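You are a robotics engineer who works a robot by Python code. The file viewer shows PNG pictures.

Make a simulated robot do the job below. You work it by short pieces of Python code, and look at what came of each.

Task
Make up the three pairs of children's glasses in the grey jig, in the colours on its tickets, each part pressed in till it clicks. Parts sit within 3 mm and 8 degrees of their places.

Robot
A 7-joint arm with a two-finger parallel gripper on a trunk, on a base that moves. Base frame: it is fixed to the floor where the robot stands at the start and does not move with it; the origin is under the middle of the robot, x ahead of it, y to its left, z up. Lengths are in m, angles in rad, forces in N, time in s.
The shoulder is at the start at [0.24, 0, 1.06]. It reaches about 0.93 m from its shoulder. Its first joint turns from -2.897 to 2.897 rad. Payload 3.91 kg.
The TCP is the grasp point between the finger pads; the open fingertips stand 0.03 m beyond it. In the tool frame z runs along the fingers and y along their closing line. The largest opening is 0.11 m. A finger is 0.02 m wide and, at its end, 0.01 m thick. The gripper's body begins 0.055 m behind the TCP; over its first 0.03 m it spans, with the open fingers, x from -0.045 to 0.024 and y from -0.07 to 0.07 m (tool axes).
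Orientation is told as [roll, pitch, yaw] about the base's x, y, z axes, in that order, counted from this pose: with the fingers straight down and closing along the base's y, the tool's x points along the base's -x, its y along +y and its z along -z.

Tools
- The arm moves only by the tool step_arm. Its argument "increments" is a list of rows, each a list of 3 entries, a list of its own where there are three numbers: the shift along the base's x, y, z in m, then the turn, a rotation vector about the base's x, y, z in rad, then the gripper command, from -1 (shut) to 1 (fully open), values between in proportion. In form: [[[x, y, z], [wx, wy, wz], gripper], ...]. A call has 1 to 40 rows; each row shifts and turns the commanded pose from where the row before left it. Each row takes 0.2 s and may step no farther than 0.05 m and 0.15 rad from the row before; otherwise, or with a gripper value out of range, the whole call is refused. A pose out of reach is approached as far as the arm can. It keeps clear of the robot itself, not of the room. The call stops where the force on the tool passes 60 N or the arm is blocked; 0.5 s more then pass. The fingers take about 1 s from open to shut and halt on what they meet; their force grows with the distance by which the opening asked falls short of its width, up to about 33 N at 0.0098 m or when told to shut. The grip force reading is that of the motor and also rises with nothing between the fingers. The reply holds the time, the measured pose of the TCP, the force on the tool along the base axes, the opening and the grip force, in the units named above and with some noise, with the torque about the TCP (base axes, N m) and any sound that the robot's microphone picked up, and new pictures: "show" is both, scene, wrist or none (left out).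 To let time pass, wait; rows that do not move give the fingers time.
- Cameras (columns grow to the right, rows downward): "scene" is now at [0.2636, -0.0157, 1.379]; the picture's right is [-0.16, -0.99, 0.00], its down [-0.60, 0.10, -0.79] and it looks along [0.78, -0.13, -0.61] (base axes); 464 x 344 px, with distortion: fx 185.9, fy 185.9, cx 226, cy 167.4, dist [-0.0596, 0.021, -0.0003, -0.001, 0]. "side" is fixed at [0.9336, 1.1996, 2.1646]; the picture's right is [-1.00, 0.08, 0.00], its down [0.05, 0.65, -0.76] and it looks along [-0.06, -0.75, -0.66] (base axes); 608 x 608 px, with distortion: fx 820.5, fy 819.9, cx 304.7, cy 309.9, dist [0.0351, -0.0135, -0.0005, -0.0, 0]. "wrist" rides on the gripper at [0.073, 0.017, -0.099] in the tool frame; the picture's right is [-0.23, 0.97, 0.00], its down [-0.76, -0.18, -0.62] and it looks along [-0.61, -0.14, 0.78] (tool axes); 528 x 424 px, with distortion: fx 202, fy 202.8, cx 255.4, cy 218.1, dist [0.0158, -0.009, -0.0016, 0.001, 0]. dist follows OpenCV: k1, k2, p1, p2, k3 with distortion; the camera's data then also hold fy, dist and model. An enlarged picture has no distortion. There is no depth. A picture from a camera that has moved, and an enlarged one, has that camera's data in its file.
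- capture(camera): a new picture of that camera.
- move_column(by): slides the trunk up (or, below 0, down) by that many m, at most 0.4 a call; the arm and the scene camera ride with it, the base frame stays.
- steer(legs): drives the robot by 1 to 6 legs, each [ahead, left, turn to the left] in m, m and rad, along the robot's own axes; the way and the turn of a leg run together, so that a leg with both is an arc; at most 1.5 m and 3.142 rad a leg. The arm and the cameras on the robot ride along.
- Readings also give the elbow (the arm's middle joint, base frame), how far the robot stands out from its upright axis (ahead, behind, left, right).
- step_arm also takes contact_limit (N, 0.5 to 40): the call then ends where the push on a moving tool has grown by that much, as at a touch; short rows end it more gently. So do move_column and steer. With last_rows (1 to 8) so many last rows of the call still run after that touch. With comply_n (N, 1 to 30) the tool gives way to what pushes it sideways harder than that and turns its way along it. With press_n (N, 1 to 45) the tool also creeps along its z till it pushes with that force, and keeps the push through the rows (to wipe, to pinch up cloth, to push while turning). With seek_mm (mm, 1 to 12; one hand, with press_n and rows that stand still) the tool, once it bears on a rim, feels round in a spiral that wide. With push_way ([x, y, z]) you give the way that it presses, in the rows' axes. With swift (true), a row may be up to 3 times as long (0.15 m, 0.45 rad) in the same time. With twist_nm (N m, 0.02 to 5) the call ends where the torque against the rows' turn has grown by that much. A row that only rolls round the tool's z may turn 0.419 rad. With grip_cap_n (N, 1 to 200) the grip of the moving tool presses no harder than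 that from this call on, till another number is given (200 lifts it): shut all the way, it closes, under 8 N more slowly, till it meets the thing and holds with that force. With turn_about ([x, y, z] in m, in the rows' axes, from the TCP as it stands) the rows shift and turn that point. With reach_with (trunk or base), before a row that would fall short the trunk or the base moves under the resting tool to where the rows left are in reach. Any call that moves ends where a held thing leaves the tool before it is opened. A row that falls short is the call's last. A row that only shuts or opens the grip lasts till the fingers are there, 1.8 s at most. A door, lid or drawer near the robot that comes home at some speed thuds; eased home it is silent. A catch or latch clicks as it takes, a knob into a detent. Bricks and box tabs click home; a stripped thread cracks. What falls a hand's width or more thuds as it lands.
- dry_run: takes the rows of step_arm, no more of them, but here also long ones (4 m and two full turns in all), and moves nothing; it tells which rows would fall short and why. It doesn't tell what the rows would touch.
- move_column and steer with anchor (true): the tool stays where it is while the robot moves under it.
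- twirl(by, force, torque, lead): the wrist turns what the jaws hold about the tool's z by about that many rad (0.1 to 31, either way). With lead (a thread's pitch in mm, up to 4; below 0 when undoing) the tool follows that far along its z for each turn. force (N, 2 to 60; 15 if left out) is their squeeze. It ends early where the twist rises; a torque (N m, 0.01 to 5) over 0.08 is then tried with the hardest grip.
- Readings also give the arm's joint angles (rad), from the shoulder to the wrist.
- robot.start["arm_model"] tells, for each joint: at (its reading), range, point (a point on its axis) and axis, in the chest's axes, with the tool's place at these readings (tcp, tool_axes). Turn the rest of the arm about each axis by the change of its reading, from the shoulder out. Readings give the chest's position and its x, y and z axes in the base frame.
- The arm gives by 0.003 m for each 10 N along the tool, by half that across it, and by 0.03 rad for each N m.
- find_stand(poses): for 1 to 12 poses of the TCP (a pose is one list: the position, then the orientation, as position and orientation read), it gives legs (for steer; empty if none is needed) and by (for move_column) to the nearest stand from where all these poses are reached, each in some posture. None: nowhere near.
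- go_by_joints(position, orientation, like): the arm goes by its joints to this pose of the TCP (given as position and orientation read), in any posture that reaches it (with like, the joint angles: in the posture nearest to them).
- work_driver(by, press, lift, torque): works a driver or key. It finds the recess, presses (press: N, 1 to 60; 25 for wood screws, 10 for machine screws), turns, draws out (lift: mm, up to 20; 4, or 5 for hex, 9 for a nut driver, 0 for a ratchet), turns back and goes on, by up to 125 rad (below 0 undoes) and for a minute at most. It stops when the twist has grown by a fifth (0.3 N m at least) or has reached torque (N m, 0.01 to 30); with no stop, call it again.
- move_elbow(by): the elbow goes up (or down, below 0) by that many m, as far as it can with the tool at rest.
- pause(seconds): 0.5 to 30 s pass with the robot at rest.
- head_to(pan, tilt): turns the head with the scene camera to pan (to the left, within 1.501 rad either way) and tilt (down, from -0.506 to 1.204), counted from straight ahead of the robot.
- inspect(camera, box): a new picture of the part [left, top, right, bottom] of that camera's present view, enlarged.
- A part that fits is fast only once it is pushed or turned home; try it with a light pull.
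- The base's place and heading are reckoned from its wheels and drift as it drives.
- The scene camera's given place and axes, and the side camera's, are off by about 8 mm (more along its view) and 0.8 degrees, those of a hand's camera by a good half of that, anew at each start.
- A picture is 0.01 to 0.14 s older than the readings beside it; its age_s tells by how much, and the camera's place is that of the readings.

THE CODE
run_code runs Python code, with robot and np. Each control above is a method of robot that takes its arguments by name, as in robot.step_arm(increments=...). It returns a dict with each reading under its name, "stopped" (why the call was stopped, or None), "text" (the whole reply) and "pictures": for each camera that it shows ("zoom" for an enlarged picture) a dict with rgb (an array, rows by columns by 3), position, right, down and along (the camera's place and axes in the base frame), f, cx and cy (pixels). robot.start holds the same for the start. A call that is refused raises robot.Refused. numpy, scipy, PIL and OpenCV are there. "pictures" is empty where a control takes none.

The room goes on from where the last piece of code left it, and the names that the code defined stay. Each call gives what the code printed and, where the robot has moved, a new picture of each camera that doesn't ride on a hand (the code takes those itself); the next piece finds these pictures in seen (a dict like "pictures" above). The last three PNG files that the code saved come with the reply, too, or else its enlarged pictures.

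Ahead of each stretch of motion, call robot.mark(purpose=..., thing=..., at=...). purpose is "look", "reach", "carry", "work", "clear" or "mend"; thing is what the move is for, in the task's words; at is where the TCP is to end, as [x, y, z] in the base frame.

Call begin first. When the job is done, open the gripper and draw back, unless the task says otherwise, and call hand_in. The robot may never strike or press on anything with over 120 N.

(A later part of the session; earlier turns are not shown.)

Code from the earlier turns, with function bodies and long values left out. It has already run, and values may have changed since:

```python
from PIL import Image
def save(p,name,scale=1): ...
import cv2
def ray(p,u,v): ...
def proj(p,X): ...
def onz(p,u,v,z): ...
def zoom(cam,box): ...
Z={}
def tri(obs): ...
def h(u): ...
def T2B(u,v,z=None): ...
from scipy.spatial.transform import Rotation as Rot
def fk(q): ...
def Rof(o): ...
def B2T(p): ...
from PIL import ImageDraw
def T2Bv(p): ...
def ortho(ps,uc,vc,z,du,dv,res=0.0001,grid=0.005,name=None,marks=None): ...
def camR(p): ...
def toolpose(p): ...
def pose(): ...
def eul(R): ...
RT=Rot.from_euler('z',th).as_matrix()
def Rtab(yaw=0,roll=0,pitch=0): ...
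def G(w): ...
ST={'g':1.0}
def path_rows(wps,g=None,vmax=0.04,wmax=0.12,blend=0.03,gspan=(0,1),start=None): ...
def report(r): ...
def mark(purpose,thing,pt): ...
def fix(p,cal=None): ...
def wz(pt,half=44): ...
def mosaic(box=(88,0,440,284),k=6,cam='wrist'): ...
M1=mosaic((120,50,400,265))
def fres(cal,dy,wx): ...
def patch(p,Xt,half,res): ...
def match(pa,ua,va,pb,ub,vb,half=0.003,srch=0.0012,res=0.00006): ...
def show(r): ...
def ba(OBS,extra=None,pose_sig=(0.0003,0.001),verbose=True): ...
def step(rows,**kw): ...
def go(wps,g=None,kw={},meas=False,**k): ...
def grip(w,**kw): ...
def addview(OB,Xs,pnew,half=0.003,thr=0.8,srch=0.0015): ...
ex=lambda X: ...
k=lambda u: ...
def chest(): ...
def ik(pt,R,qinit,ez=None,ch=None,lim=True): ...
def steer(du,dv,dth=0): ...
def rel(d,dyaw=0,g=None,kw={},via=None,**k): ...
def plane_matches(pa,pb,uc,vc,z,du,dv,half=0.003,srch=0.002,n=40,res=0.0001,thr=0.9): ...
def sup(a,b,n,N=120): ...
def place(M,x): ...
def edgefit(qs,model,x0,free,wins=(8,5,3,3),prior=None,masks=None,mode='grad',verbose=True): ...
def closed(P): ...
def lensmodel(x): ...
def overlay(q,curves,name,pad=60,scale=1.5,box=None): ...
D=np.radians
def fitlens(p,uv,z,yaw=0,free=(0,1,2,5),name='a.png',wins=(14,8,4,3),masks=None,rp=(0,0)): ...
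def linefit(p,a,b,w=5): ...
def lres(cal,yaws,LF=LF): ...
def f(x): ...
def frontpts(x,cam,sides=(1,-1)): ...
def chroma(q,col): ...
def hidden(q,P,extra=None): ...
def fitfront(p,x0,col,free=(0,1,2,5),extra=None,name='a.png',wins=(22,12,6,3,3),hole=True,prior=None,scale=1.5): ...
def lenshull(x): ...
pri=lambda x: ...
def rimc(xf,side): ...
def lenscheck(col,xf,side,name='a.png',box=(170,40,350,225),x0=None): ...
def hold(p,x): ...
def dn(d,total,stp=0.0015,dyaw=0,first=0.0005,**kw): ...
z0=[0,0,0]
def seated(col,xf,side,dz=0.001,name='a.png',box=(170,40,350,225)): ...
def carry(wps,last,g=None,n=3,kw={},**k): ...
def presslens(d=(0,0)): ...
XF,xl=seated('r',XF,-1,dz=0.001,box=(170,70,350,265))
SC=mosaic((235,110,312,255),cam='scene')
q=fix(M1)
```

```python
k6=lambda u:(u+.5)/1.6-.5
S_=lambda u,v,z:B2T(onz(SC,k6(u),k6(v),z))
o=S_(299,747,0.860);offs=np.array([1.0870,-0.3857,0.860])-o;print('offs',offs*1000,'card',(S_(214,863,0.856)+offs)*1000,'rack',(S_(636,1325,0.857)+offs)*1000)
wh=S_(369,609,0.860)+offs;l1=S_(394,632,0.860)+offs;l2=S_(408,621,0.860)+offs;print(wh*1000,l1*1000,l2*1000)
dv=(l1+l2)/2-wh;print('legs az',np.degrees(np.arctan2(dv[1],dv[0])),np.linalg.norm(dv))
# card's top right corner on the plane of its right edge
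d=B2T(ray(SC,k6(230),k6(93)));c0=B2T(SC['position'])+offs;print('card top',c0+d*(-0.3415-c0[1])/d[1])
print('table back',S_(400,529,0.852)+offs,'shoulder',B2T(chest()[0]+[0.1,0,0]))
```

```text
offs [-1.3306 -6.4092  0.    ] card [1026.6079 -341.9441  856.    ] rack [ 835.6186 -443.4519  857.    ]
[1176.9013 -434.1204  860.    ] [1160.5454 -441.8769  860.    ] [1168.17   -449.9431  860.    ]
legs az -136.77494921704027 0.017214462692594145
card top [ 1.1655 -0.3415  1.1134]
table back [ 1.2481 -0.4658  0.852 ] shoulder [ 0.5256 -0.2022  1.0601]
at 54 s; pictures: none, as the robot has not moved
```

```python
def Rlean(yaw,lean):
    """lean>0: the wrist leans toward the camera's side (tool +x), about the closing line"""
    return Rtab(D(yaw))@Rot.from_euler('y',-D(lean)).as_matrix()
print(B2T(Rlean(0,10)@[0,0,-1]))
CARD=np.array([[1.026+0.14*s,v,0.856+0.2574*s] for s in np.linspace(0,1,40) for v in np.linspace(-0.3415,0.082,60)])
def segd(a,b,P=CARD):
    t=np.clip((P-a)@(b-a)/((b-a)@(b-a)),0,1);return np.linalg.norm(P-a-t[:,None]*(b-a),axis=1).min()
def armpts(q,ch=None):
    c,CA=ch or chest();p,R,pts=fk(q);return B2T(c+pts@CA.T),B2T(c+CA@p),RT.T@CA@R
def clear(q,ch=None):
    pts,p,R=armpts(q,ch)
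    box=np.array([[x,y,z] for x in(-0.024,0.024) for y in np.linspace(-0.07,0.07,8) for z in(-0.055,-0.08,-0.11)]+[[-0.045,y,z] for y in(-0.02,0,0.02) for z in(-0.055,-0.08,-0.11)])@R.T+p
    return dict(fore=round(segd(pts[4],pts[5]),3),elb=round(segd(pts[3],pts[4]),3),wrist=round(segd(pts[5],p-R[:,2]*0.11),3),body=round(np.linalg.norm(box[:,None]-CARD[None],axis=2).min(),3))
qn=np.array(ST['r']['joint angles'])
for lean in (0,8,12):
    R=Rlean(43,lean);tip=np.array([1.171,-0.4396,0.856]);tcp=tip-B2T(R[:,2])*0.03
    for ez in (1.08,1.15):
        q,e,el=ik(tcp,R,np.array([0,1.7,1.5,0.8,1.4,1.6,1.5]),ez);print(lean,ez,q,round(e,3),clear(q))
    R2=Rlean(0.5,lean);t2=np.array([0.750,0.077,0.867])-B2T(R2[:,2])*0.03
    rows=path_rows([(T2Bv([0.75,0.047,0.95]),None),(T2Bv([0.95,-0.36,0.97]),R),(T2Bv(tcp+[0,0,0.05]),R),(T2Bv(tcp),R)],start=ST['cmd'],vmax=0.1,wmax=0.3)
    rows+=path_rows([(T2Bv(tcp+[0,0,0.05]),R),(T2Bv([0.95,-0.36,0.97]),R),(T2Bv(t2+[0,0,0.03]),R2),(T2Bv(t2),R2)],start=(T2Bv(tcp),R),vmax=0.1,wmax=0.3)
    print(robot.dry_run(increments=rows)['text'],len(rows),ik(t2,R2,qn+[0,0,0,0,0,0,1.4],1.06,lim=False)[0])
```

```text
[-0.1736  0.      0.9848]
0 1.08 [0.0992 1.628  1.5906 0.8169 1.5153 1.5956 1.6291] 0.0 {'fore': np.float64(0.055), 'elb': np.float64(0.138), 'wrist': np.float64(0.099), 'body': np.float64(0.046)}
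0 1.15 [0.1945 1.8845 2.254  0.817  0.8591 1.3423 1.7315] 0.0 {'fore': np.float64(0.069), 'elb': np.float64(0.177), 'wrist': np.float64(0.099), 'body': np.float64(0.046)}
every row is in reach 20 [-1.8806  1.5574  1.4371  2.2951  1.4917  1.6798  2.8692]
8 1.08 [0.0838 1.628  1.5905 0.9343 1.6524 1.5949 1.5302] 0.0 {'fore': np.float64(0.075), 'elb': np.float64(0.142), 'wrist': np.float64(0.118), 'body': np.float64(0.049)}
8 1.15 [0.1567 1.874  2.1199 0.9344 1.1315 1.3428 1.5758] 0.0 {'fore': np.float64(0.09), 'elb': np.float64(0.18), 'wrist': np.float64(0.118), 'body': np.float64(0.049)}
every row is in reach 20 [-1.9873  1.5576  1.4394  2.3581  1.5181  1.5369  2.914 ]
12 1.08 [0.0816 1.6287 1.5978 0.9832 1.7161 1.5989 1.485 ] 0.0 {'fore': np.float64(0.085), 'elb': np.float64(0.145), 'wrist': np.float64(0.125), 'body': np.float64(0.053)}
12 1.15 [0.15   1.8713 2.0869 0.9832 1.2369 1.3485 1.5087] 0.0 {'fore': np.float64(0.101), 'elb': np.float64(0.181), 'wrist': np.float64(0.125), 'body': np.float64(0.053)}
every row is in reach 20 [-2.0425  1.5583  1.4464  2.387   1.5303  1.4599  2.9391]
at 54 s; pictures: scene, side
```

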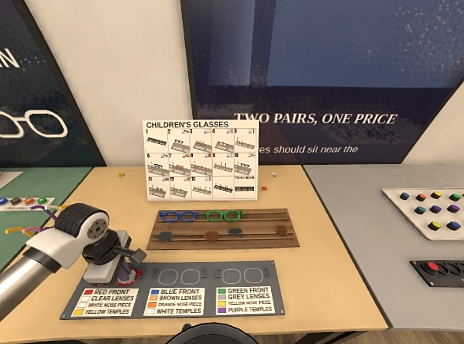

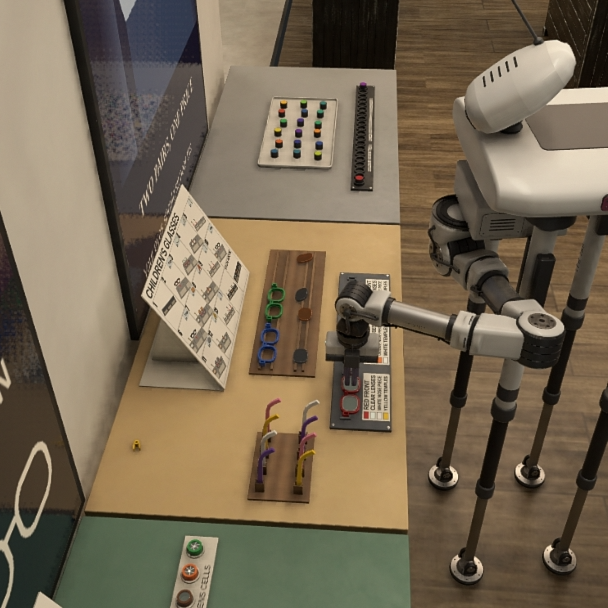

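```python
RW=Rlean(43,10)
def tcp_for(tip,R): return np.array(tip,float)-B2T(R[:,2])*0.03
tw=tcp_for([1.171,-0.4396,0.856],RW);print(tw)
mark('reach','white nose piece',tw)
p=B2T(ST['cmd'][0])
r=go([(p+[0,0,0.045],None),([0.97,-0.42,0.96],RW),([1.10,-0.47,0.955],None),(tw+[-0.008,-0.006,0.04],None)],g=G(0.028),blend=0.05,gspan=(0.15,1));print(r['joint angles'],r['elbow'],clear(np.array(r['joint angles'])))
N1=mosaic((170,80,350,230));save(N1,'a.png')
save(zoom('scene',[215,110,320,200]),'b.png',2)
```

```text
[ 1.1672 -0.4432  0.8855]
TCP(tab) [1158.8532 -448.0901  924.1345] rpy [  0.333  -10.0324  43.1049] F [-1.0, 0.2, 0.2] M [-0.01, 0.02, -0.01] w 0.0274 ff 0.1 t 58.8 STOP: None
  >> joints allow a turn about the tool's z of: [1.396, -4.538]
   meas-cmd [-0.3368  1.0627 -1.4097] [0.2617 0.2002 0.1628]
[0.096, 1.766, 1.728, 0.969, 1.494, 1.573, 1.497] [0.8402, -0.3393, 1.1232] {'fore': np.float64(0.105), 'elb': np.float64(0.171), 'wrist': np.float64(0.123), 'body': np.float64(0.051)}
at 59 s; pictures: scene, side, a.png, b.png
```

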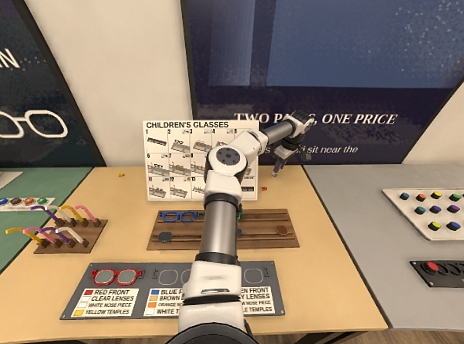

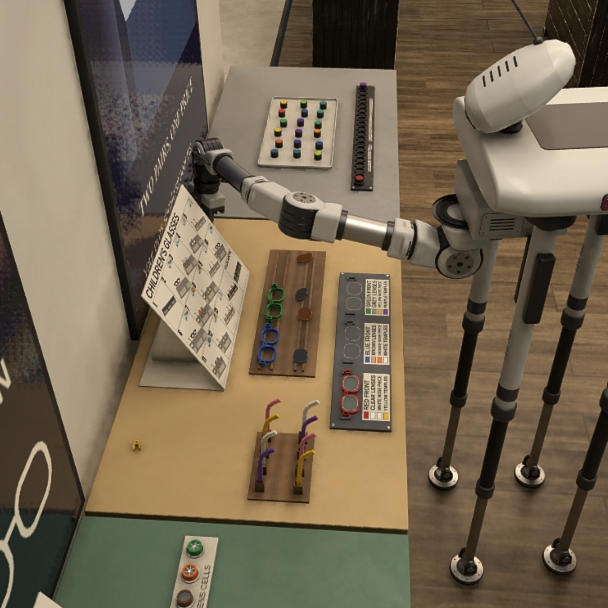

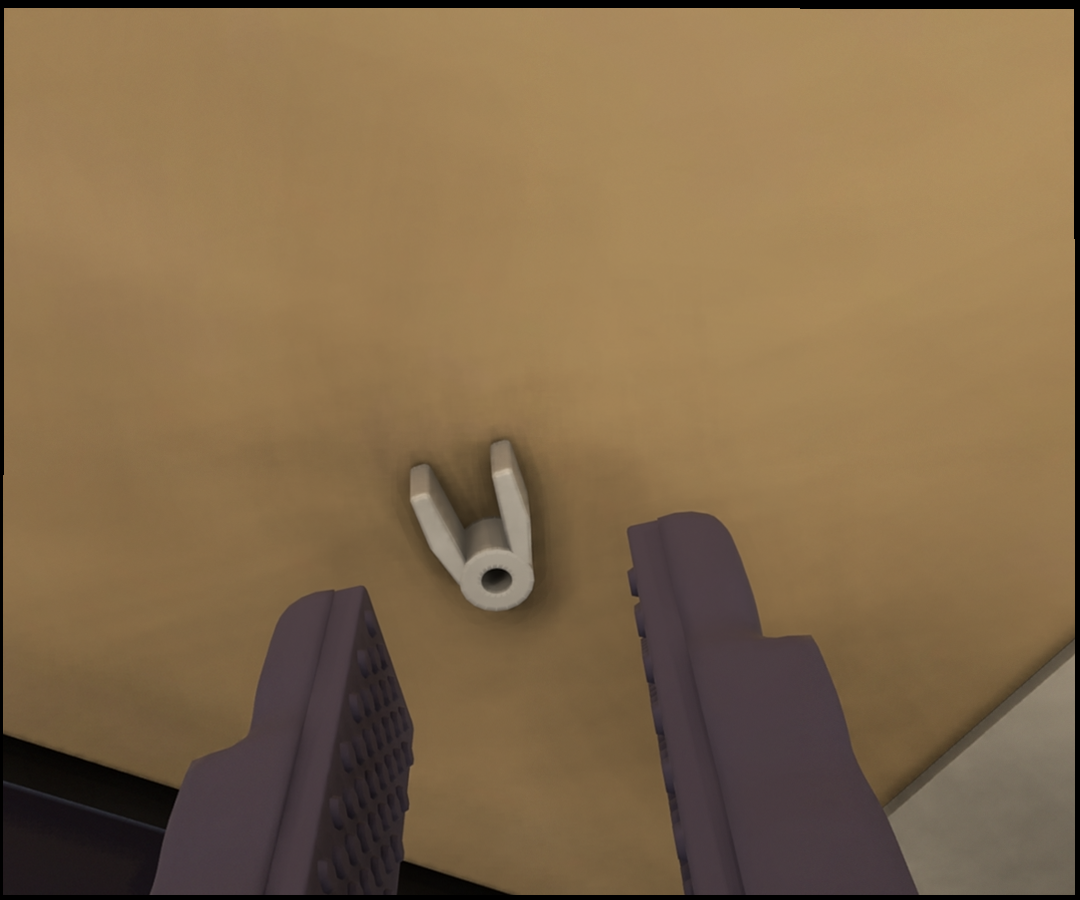

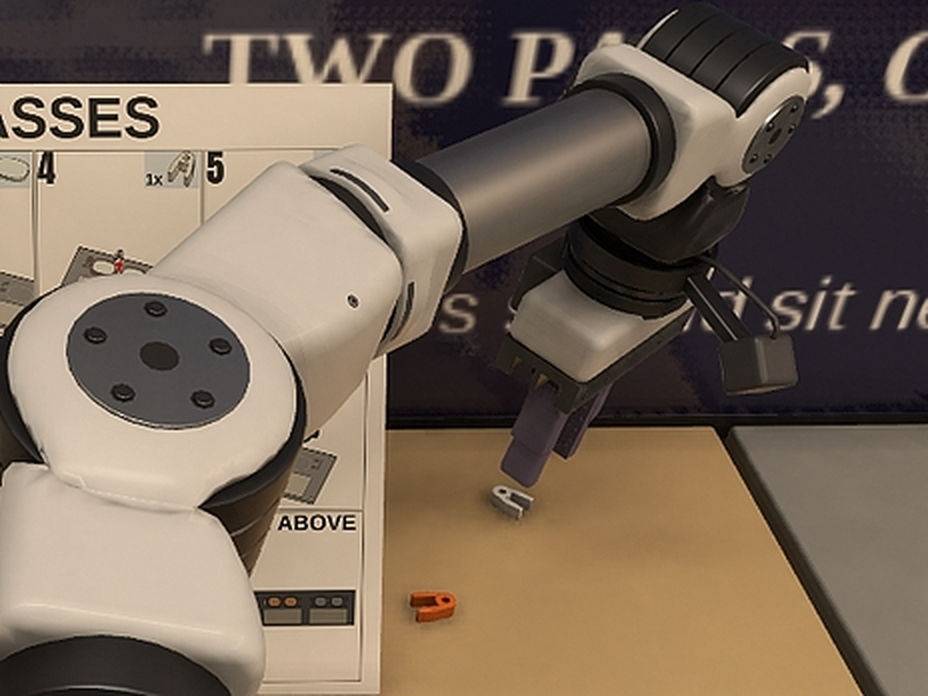

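```python
def orthoR(q,x,half=(0.02,0.016),res=0.00004,name='a.png',dz=0,grid=0.001,curves=()):
    """top view in a part's own frame x (up=+u of the part), with mm grid"""
    Hh,Ww=int(2*half[0]/res),int(2*half[1]/res);U=half[0]-(np.arange(Hh)+.5)*res;V=half[1]-(np.arange(Ww)+.5)*res
    Gd=np.stack(np.broadcast_arrays(U[:,None],V[None,:],np.full((1,1),dz)),-1).reshape(-1,3)
    uv=proj(q,T2Bv(place(Gd,np.array(x,float)))).reshape(Hh,Ww,2).astype(np.float32)
    I=Image.fromarray(cv2.remap(q['rgb'],uv[...,0],uv[...,1],cv2.INTER_CUBIC));d=ImageDraw.Draw(I,'RGBA')
    for k_ in range(-int(half[0]/grid),int(half[0]/grid)+1):
        y=(half[0]-k_*grid)/res-.5;d.line([(0,y),(Ww,y)],fill=(0,255,255,90 if k_%5==0 else 25))
        if k_%5==0:d.text((2,y),'%g'%(k_*grid*1000),fill=(255,255,0,255))
    for k_ in range(-int(half[1]/grid),int(half[1]/grid)+1):
        xx=(half[1]-k_*grid)/res-.5;d.line([(xx,0),(xx,Hh)],fill=(0,255,255,90 if k_%5==0 else 25))
        if k_%5==0:d.text((xx+2,2),'%g'%(k_*grid*1000),fill=(255,255,0,255))
    I.save(name)
qn1=fix(N1);c=B2T(onz(qn1,496,580,0.860));print(c*1000)
orthoR(qn1,[*c,0,0,D(43)],half=(0.024,0.014),name='a.png')
ys=Z['s_ynose'];cy_=B2T(onz(ys,292,242,0.860));print(cy_*1000)
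orthoR(ys,[*cy_,0,0,D(-88)],half=(0.028,0.014),name='b.png',res=0.00005)
```

```text
[1178.7117 -435.9168  860.    ]
[1168.6731  255.418   860.    ]
at 59 s; pictures: a.png, b.png
```

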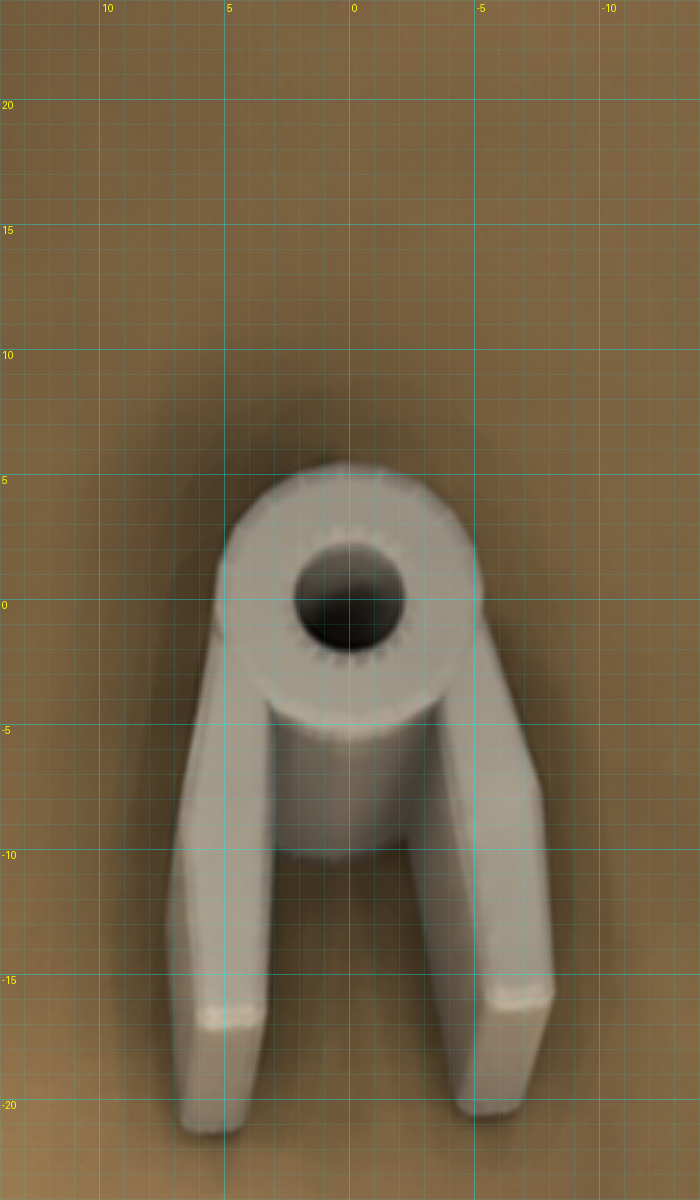

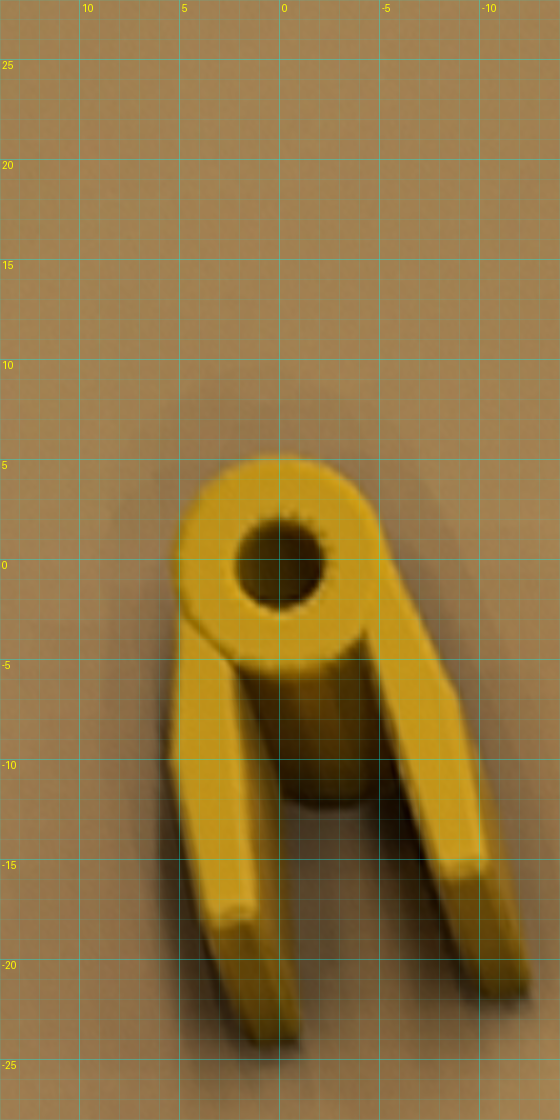

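```python
def to_meas(pt,R,g=None,kw={},last=None,**k):
    """move so that the measured pose becomes pt,R (keeps the present offset of the command)"""
    pm,Rm=pose();pc,Rc=ST['cmd'];Q=(R@Rm.T@Rc) if R is not None else None;tg=B2T(pc)+np.array(pt)-B2T(pm)
    if last is not None: return carry([(tg-np.array(last),Q)],last,g,kw=kw,**k)
    return go([(tg,Q)],g,kw,**k)
def arc(r_,a0,a1,n,z=0):
    a=np.radians(np.linspace(a0,a1,n));return np.stack([r_*np.cos(a),r_*np.sin(a),0*a+z],1),np.stack([-np.sin(a),np.cos(a),0*a],1)
def seg(a,b,n):
    a,b=np.array(a,float)/1000,np.array(b,float)/1000;return np.linspace(a,b,n),np.tile((b-a)/np.linalg.norm(b-a),(n,1))
def nosemodel(x,cam=None):
    parts=[arc(0.00222,0,350,30),arc(0.00538,-70,70,20,-0.0002)]
    for s in (1,-1):
        parts+=[seg([-16.95,4.8*s,-7.9],[-16.95,6.7*s,-7.9],5),seg([-16.95,4.8*s,-0.3],[-16.95,6.7*s,-0.3],5)]
        if cam is not None:
            c=Rot.from_euler('xyz',x[3:6]).as_matrix().T@(cam-x[:3])
            parts+=[seg([-9.5,7.15*s,-7.9 if c[1]*s>0.00715 else -0.2],[-16,7.15*s,-7.9 if c[1]*s>0.00715 else -0.2],8),seg([-9.5,4.45*s,-7.9 if c[1]*s<0.00445 else -0.2],[-16,4.45*s,-7.9 if c[1]*s<0.00445 else -0.2],8)]
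    P=np.vstack([p for p,_ in parts]);T=np.vstack([t for _,t in parts]);R=Rot.from_euler('xyz',x[3:6]).as_matrix();return P@R.T+x[:3],T@R.T
def fitnose(p,x0,free=(0,1,2,5),name='a.png',wins=(6,4,3,2),prior=None,mask=False):
    q=fix(p);cam=B2T(q['position'])
    x=edgefit([q],lambda x:nosemodel(x,cam),x0,list(free),wins=wins,prior=prior,masks=(lambda qq,P,x:~hidden(q,P)) if mask else None)
    if name: overlay(q,[nosemodel(x,cam)[0]],name,scale=3.5,pad=70)
    t,R=q['tool'];print('hole in tool',R.T@(T2Bv(x[:3])-t)*1000,'tip z',(t+R[:,2]*0.03)[2]*1000);return x
xn=fitnose(N1,np.r_[c,0,0,D(46.6)],name='b.png')
RW=Rlean(np.degrees(xn[5]),10);tip=place(np.array([[-0.0085,0,-0.004]]),xn)[0];tip[2]=0.8562;tw=tcp_for(tip,RW)
mark('reach','white nose piece',tw)
r=to_meas(tw,RW,g=G(0.024),last=[0,0,-0.008],vmax=0.012,kw=dict(contact_limit=4))
N2=mosaic((200,130,320,225));xn=fitnose(N2,xn,wins=(14,8,4,3,2))
```

```text
edges [88] med 0.23 x [1179.7393 -435.2002  858.5243] [ 0.      0.     46.9933] []
hole in tool [-12.2596  -5.261   68.7685] tip z 894.5937478847749
TCP(tab) [1170.1306 -445.464   886.4902] rpy [-0.1558 -9.9766 46.8365] F [0.5, 0.0, -0.7] M [0.0, 0.01, -0.01] w 0.0232 ff 0.1 t 61.2 STOP: None
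  >> joints allow a turn about the tool's z of: [1.396, -4.363]
   meas-cmd [-0.5945  0.8243 -0.6637] [ 0.1255  0.1216 -0.021 ]
numpy/_core/fromnumeric.py:3860: RuntimeWarning: Mean of empty slice.
  return _methods._mean(a, axis=axis, dtype=dtype,
numpy/_core/_methods.py:144: RuntimeWarning: invalid value encountered in scalar divide
  ret = ret.dtype.type(ret / rcount)
edges [0] med nan x [1179.7393 -435.2002  858.5243] [ 0.      0.     46.9933] []
hole in tool [-9.002   0.0942 29.9787] tip z 856.9439493180064
at 61 s; pictures: scene, side, b.png, a.png
```

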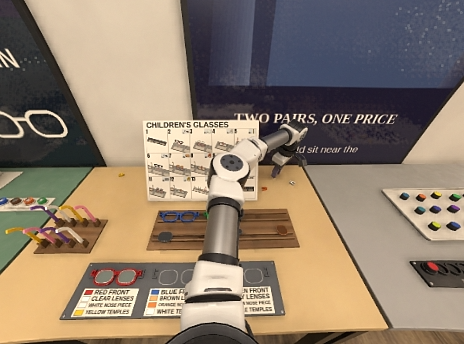

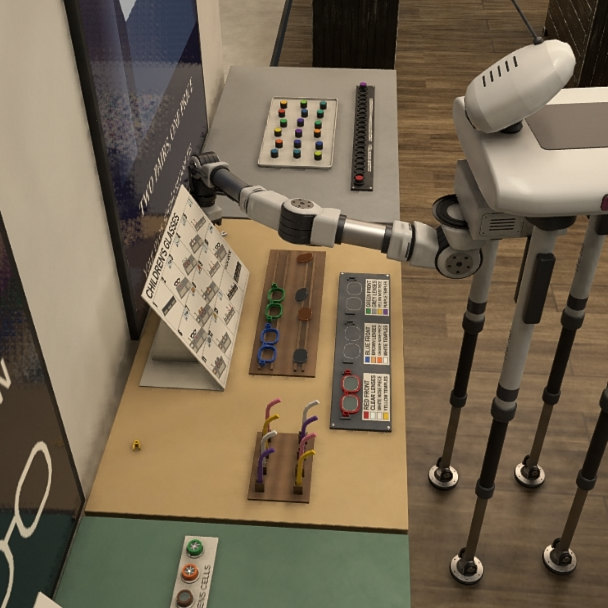

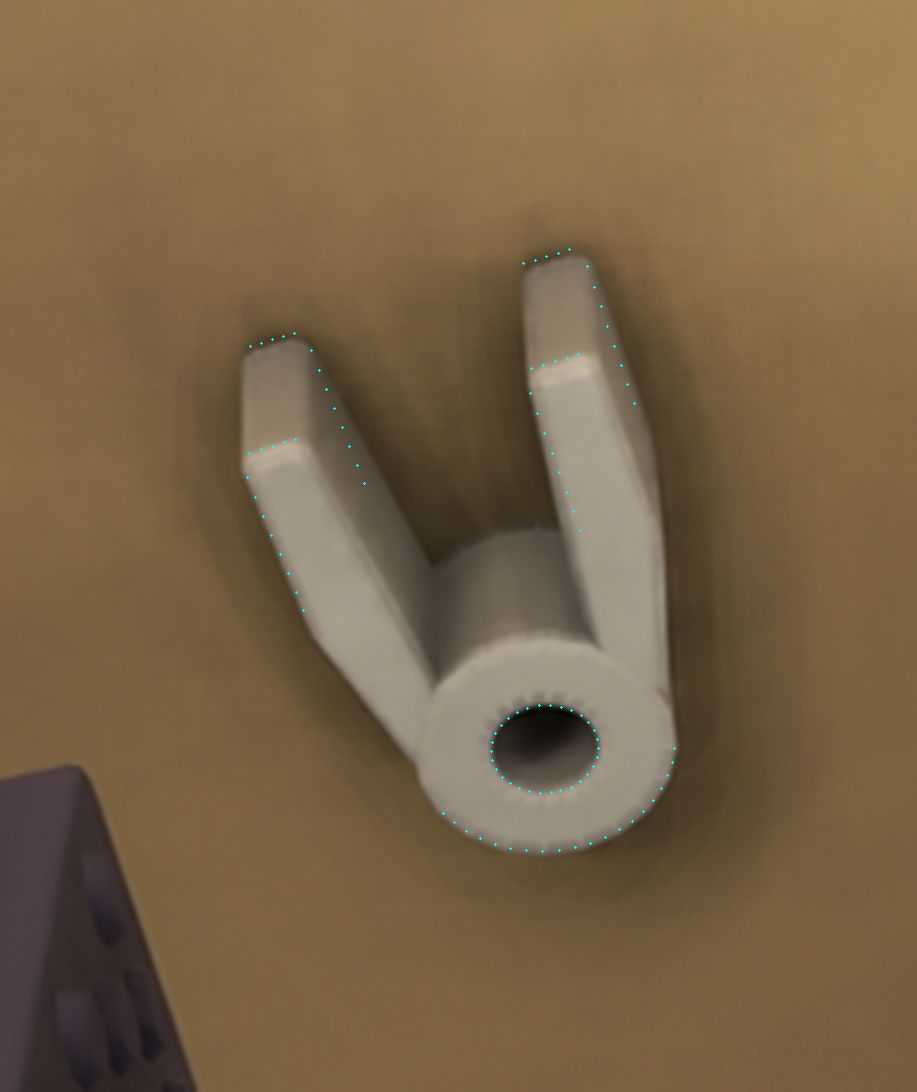

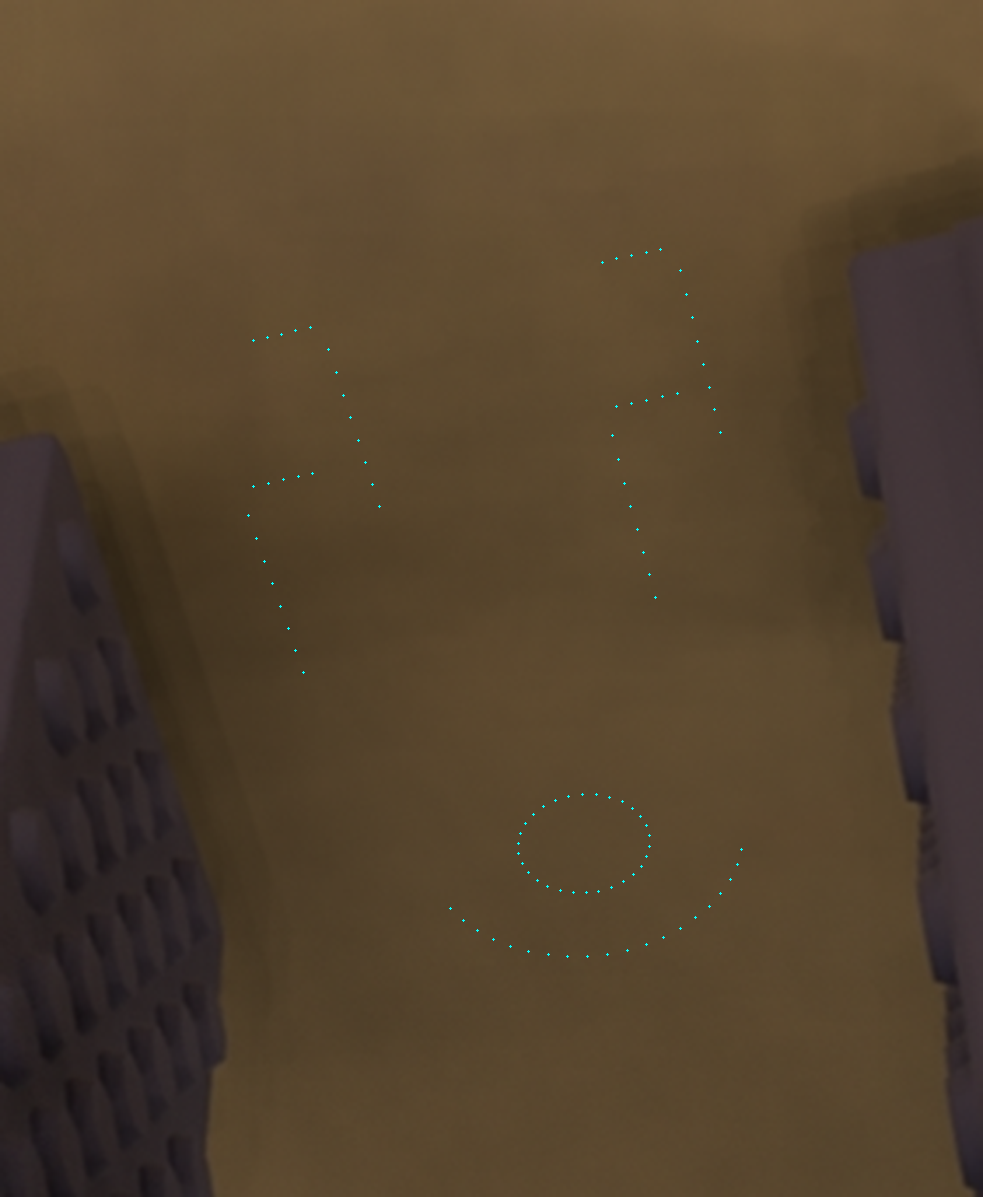

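```python
print(ST['r']['text'])
SC2=mosaic((250,140,327,200),cam='scene');save(SC2,'a.png',3)
w=robot.capture(camera='wrist')['pictures']['wrist'];save(w,'b.png',2)
save(zoom('side',[195,205,265,275]),'c.png',1.5)
```

```text
t: 61.2
position: [1.0949, -0.6092, 0.8869]
orientation: [-0.002, -0.177, 0.672]
wrist_force: [0.5, 0.0, -0.7]
moment: [0.0, 0.01, -0.01]
grip_width: 0.0232
finger_force: 0.1
joint angles: [0.117, 1.71, 1.758, 0.913, 1.52, 1.527, 1.461]
elbow: [0.8445, -0.3473, 1.1036]
joints allow a turn about the tool's z of: [1.396, -4.363]
trunk travel left (down, up): [-0.574, 0.108]
robot x, y, heading: [0.2519, -0.2774, 0.01]
stands out: [0.886, 0.34, 0.34, 0.416]
chest position: [0.3915, -0.2756, 1.06]
chest axes: [[1.0, 0.0095, 0.0], [-0.0095, 1.0, 0.0], [0.0, 0.0, 1.0]]
head pan, tilt: [-0.166, 0.656]
at 61 s; pictures: a.png, b.png, c.png
```

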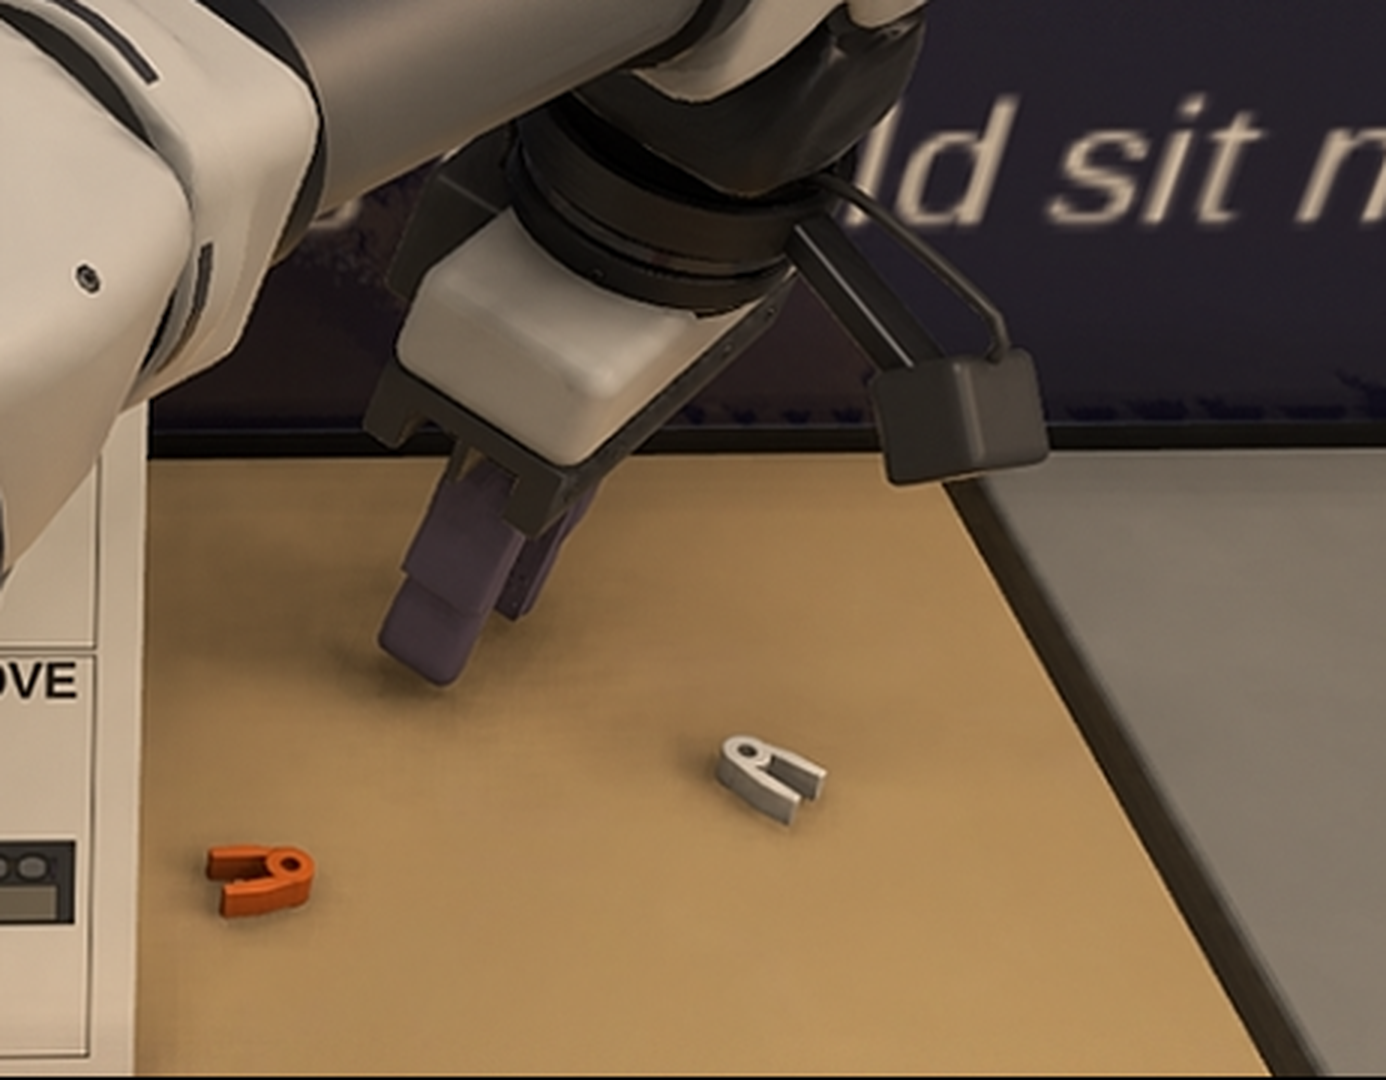

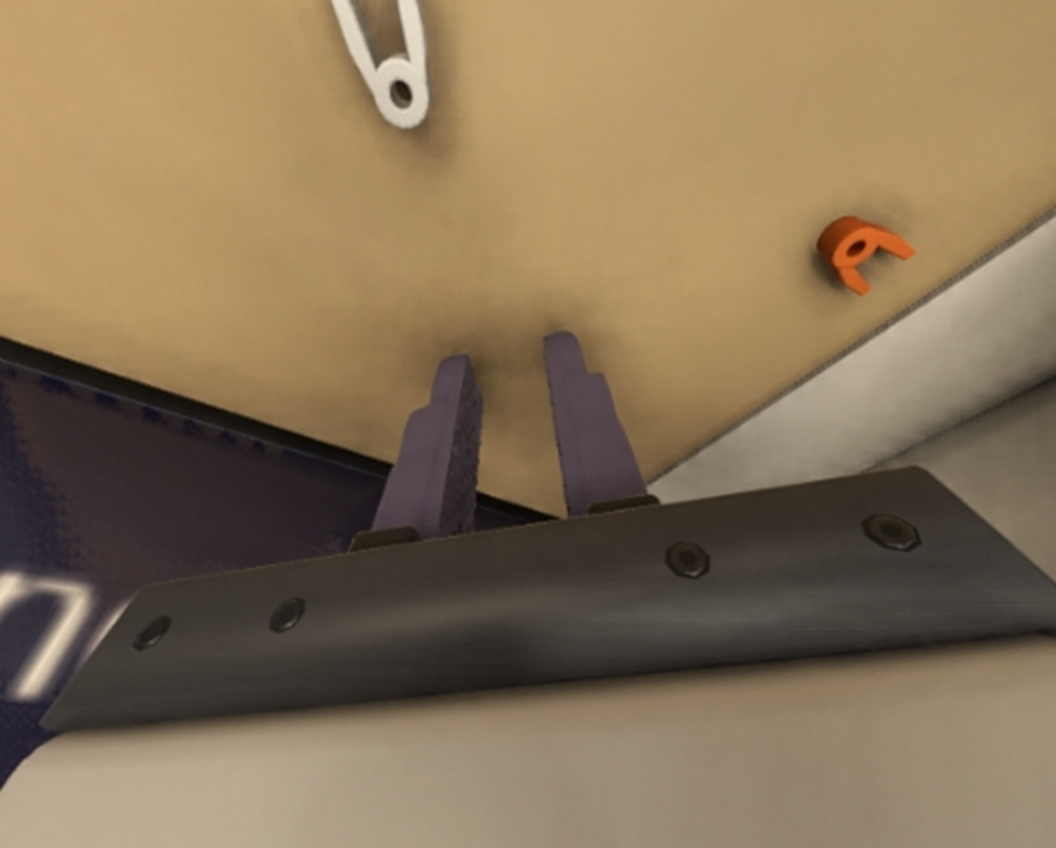

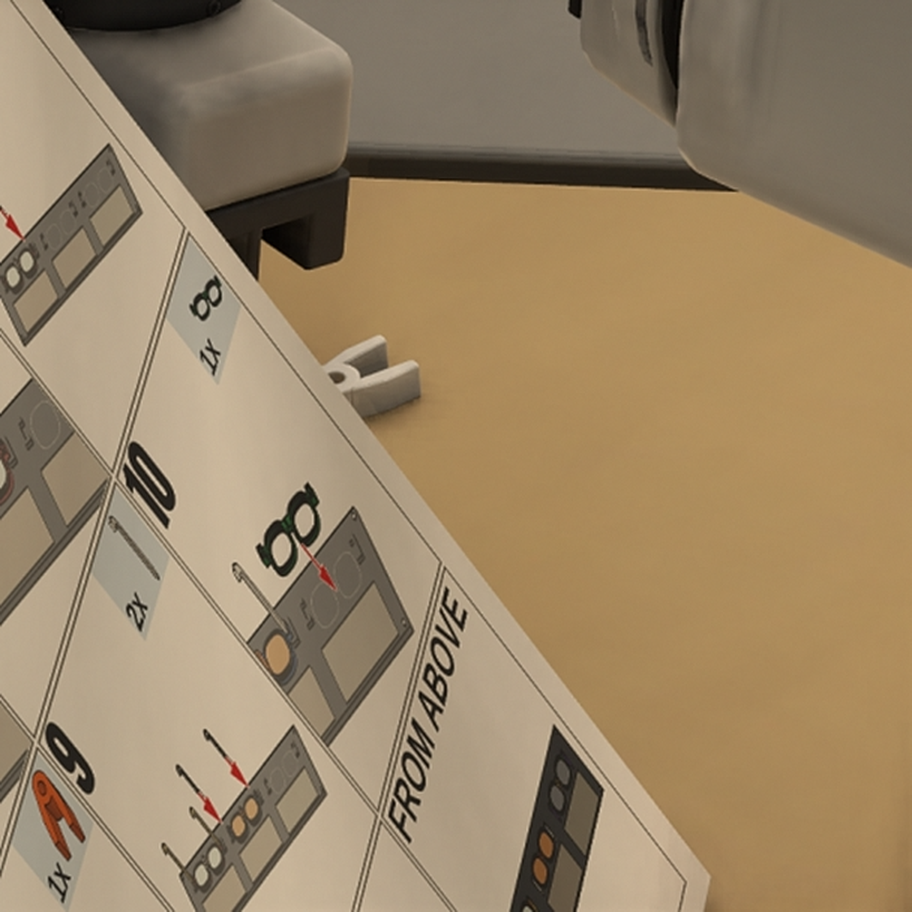

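```python
m=mosaic((150,0,250,80));q=fix(m);c=B2T(onz(q,(200.3-150)*6,46.3*6,0.8595));print(c*1000)
k3=lambda u:(u+.5)/3-.5
S2=lambda u,v:B2T(onz(SC2,k3(u),k3(v),0.860))+offs
wh=S2(748,751);dv=(S2(798,797)+S2(824,771))/2-wh;print(wh*1000,np.degrees(np.arctan2(dv[1],dv[0]))+180)
xn=fitnose(m,np.r_[c,0,0,D(47)],free=(0,1,5),wins=(14,8,4,3),name='b.png')
```

```text
[1125.2974 -500.8231  859.5   ]
[1123.1616 -498.0764  860.    ] 44.47402027747847
edges [60] med 0.23 x [1126.2248 -500.2581  859.5   ] [ 0.      0.     47.4633] []
hole in tool [73.6197 -5.4194 14.4692] tip z 856.9439493180064
at 61 s; pictures: b.png
```

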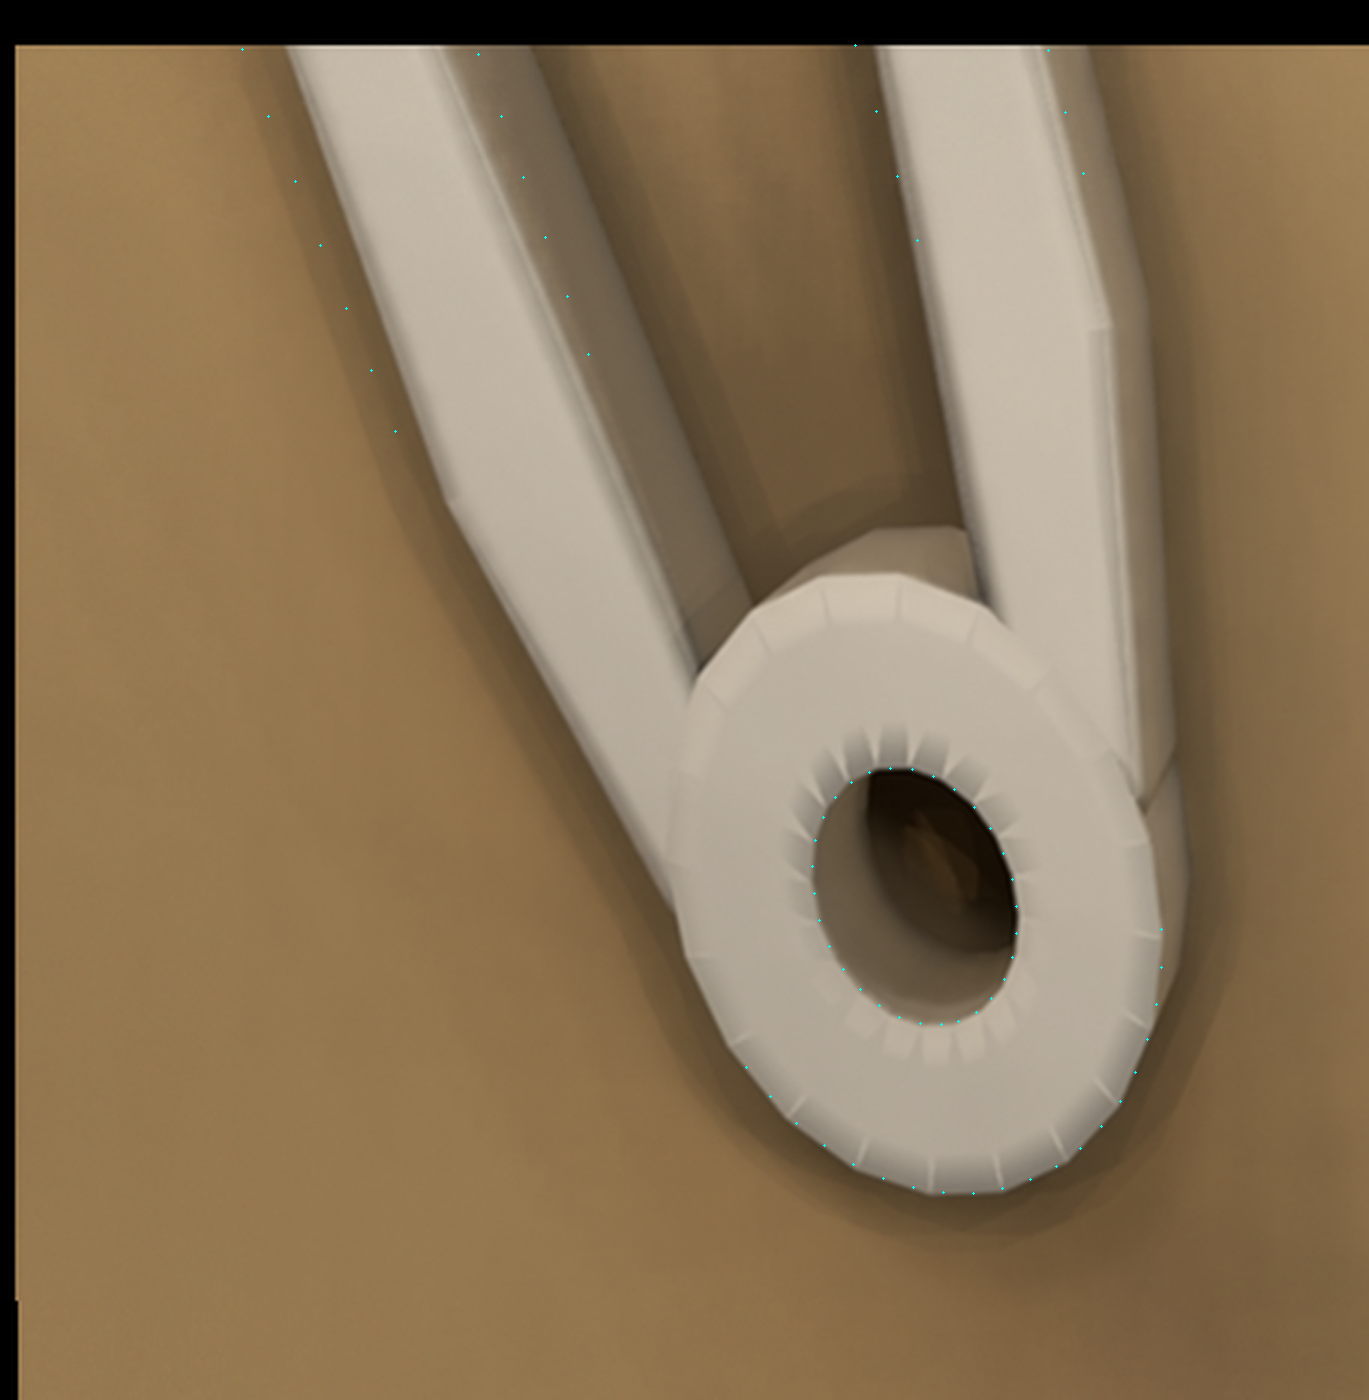

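```python
xn[5]=D(44.5);RW=Rlean(44.5,10);tip=place(np.array([[-0.0085,0,0]]),xn)[0];tip[2]=0.8555;tw=tcp_for(tip,RW)
mark('mend','white nose piece',tw)
p=B2T(ST['cmd'][0])
r=carry([(p+[-0.005,-0.005,0.028],None),(tw+[0,0,0.026],RW)],[0,0,-0.008],g=G(0.03),vmax=0.03,blend=0.015)
N2=mosaic((200,115,320,215));q=fix(N2)
xn=fitnose(N2,xn,wins=(14,8,4,3,2))
```

```text
TCP(tab) [1115.0666 -508.8751  902.8716] rpy [-0.0895 -9.8485 44.5944] F [0.4, 0.2, -0.1] M [-0.01, -0.01, 0.04] w 0.0298 ff 0.0 t 63.3 STOP: None
  >> joints allow a turn about the tool's z of: [1.571, -4.363]
   meas-cmd [-1.38    0.9922 -0.1727] [-0.1691  0.0461  0.079 ]
edges [74] med 0.31 x [1125.8626 -500.7658  859.6375] [ 0.      0.     44.5381] []
hole in tool [-5.7891 -1.735  44.8884] tip z 873.3137041493208
at 63 s; pictures: scene, side, a.png
```

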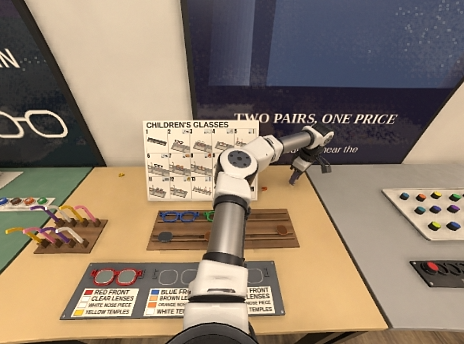

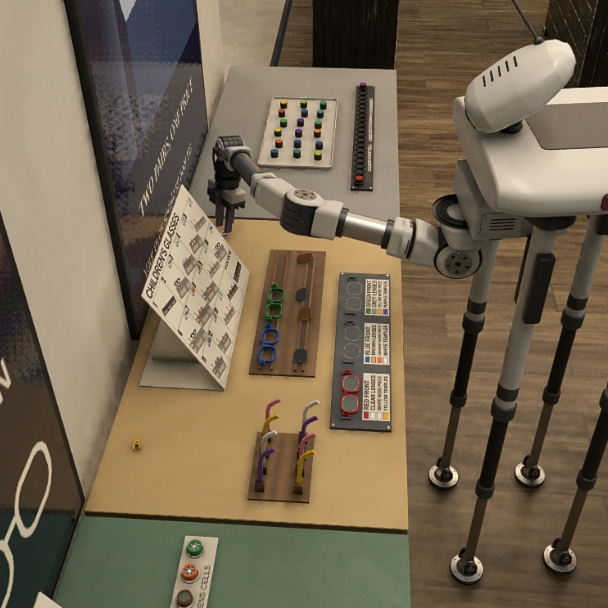

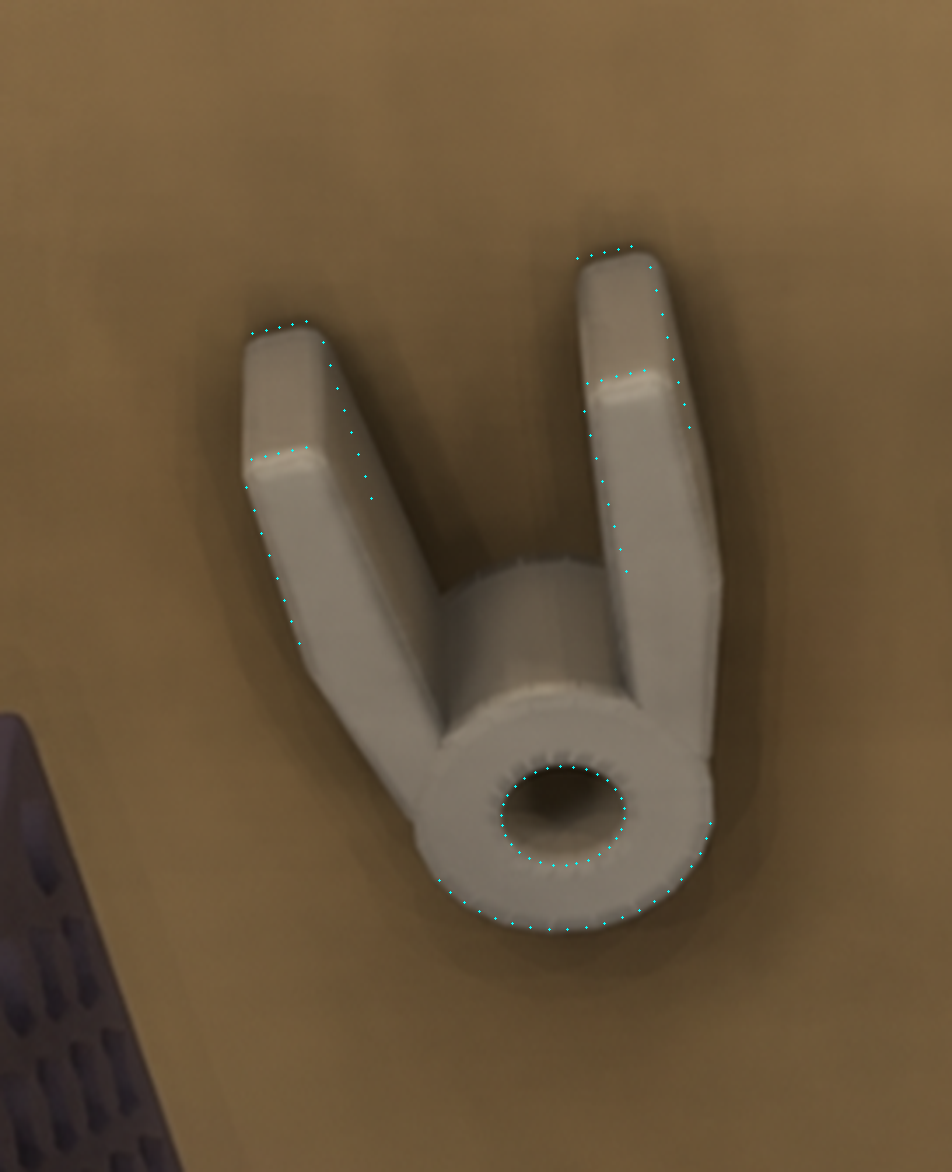

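```python
def nosemodel(x,cam=None):
    parts=[arc(0.00222,0,350,30),arc(0.00538,-70,70,20,-0.0002)]
    c=Rot.from_euler('xyz',x[3:6]).as_matrix().T@(cam-x[:3])
    for s in (1,-1):
        if c[0]<-0.017: parts+=[seg([-16.95,4.9*s,-7.5],[-16.95,6.6*s,-7.5],5)]
        parts+=[seg([-16.95,4.9*s,-0.3],[-16.95,6.6*s,-0.3],5)]
        zo=-7.6 if c[1]*s>0.00715 else -0.2;zi=-7.6 if c[1]*s<0.00445 else -0.2
        parts+=[seg([-9.5,7.2*s,zo],[-16,7.2*s,zo],8),seg([-9.5,3.9*s,zi],[-16,4.42*s,zi],8)]
    P=np.vstack([p for p,_ in parts]);T=np.vstack([t for _,t in parts]);R=Rot.from_euler('xyz',x[3:6]).as_matrix();return P@R.T+x[:3],T@R.T
xn=fitnose(N2,xn,wins=(4,3,2),name=None)
RW=Rlean(np.degrees(xn[5]),10);tip=place(np.array([[-0.0085,0,-0.004]]),xn)[0];tw=tcp_for(tip,RW);print(tip)
mark('reach','white nose piece',tw)
r=to_meas(tw,RW,last=[0,0,-0.009],vmax=0.008,kw=dict(contact_limit=4))
N3=mosaic((200,130,320,225));xn=fitnose(N3,xn,wins=(14,8,4,3,2))
```

```text
edges [95] med 0.4 x [1125.7089 -500.8581  859.8705] [ 0.      0.     44.1256] []
hole in tool [-5.6572 -1.6933 44.629 ] tip z 873.3137041493208
[ 1.1196 -0.5068  0.8559]
TCP(tab) [1116.6154 -510.5773  884.3747] rpy [  0.3652 -10.3844  44.0201] F [0.1, -0.3, 0.7] M [0.04, 0.02, -0.01] w 0.0298 ff 0.1 t 64.9 STOP: None
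  >> joints allow a turn about the tool's z of: [1.571, -4.363]
   meas-cmd [-0.6326  0.818  -1.2128] [0.3569 0.0208 0.0383]
Traceback (most recent call last):
  File "code64", line 15, in <module>
    N3=mosaic((200,130,320,225));xn=fitnose(N3,xn,wins=(14,8,4,3,2))
                                    ~~~~~~~^^^^^^^^^^^^^^^^^^^^^^^^^
  File "code60", line 21, in fitnose
    x=edgefit([q],lambda x:nosemodel(x,cam),x0,list(free),wins=wins,prior=prior,masks=(lambda qq,P,x:~hidden(q,P)) if mask else None)
  File "code37", line 28, in edgefit
    s=least_squares(f,x[free],loss='cauchy',f_scale=0.8,x_scale=1e-3);x[free]=s.x
  File "code37", line 26, in f
    o=[(((proj(q,T2Bv(P))-e)*nn).sum(1))[ok] for q,ok,e,nn in D]
          ~~~~~~~~~~~~~~~^~
ValueError: operands could not be broadcast together with shapes (92,2) (102,2)
at 65 s; pictures: scene, side, 504_zoom.png, 505_zoom.png, 506_zoom.png
```

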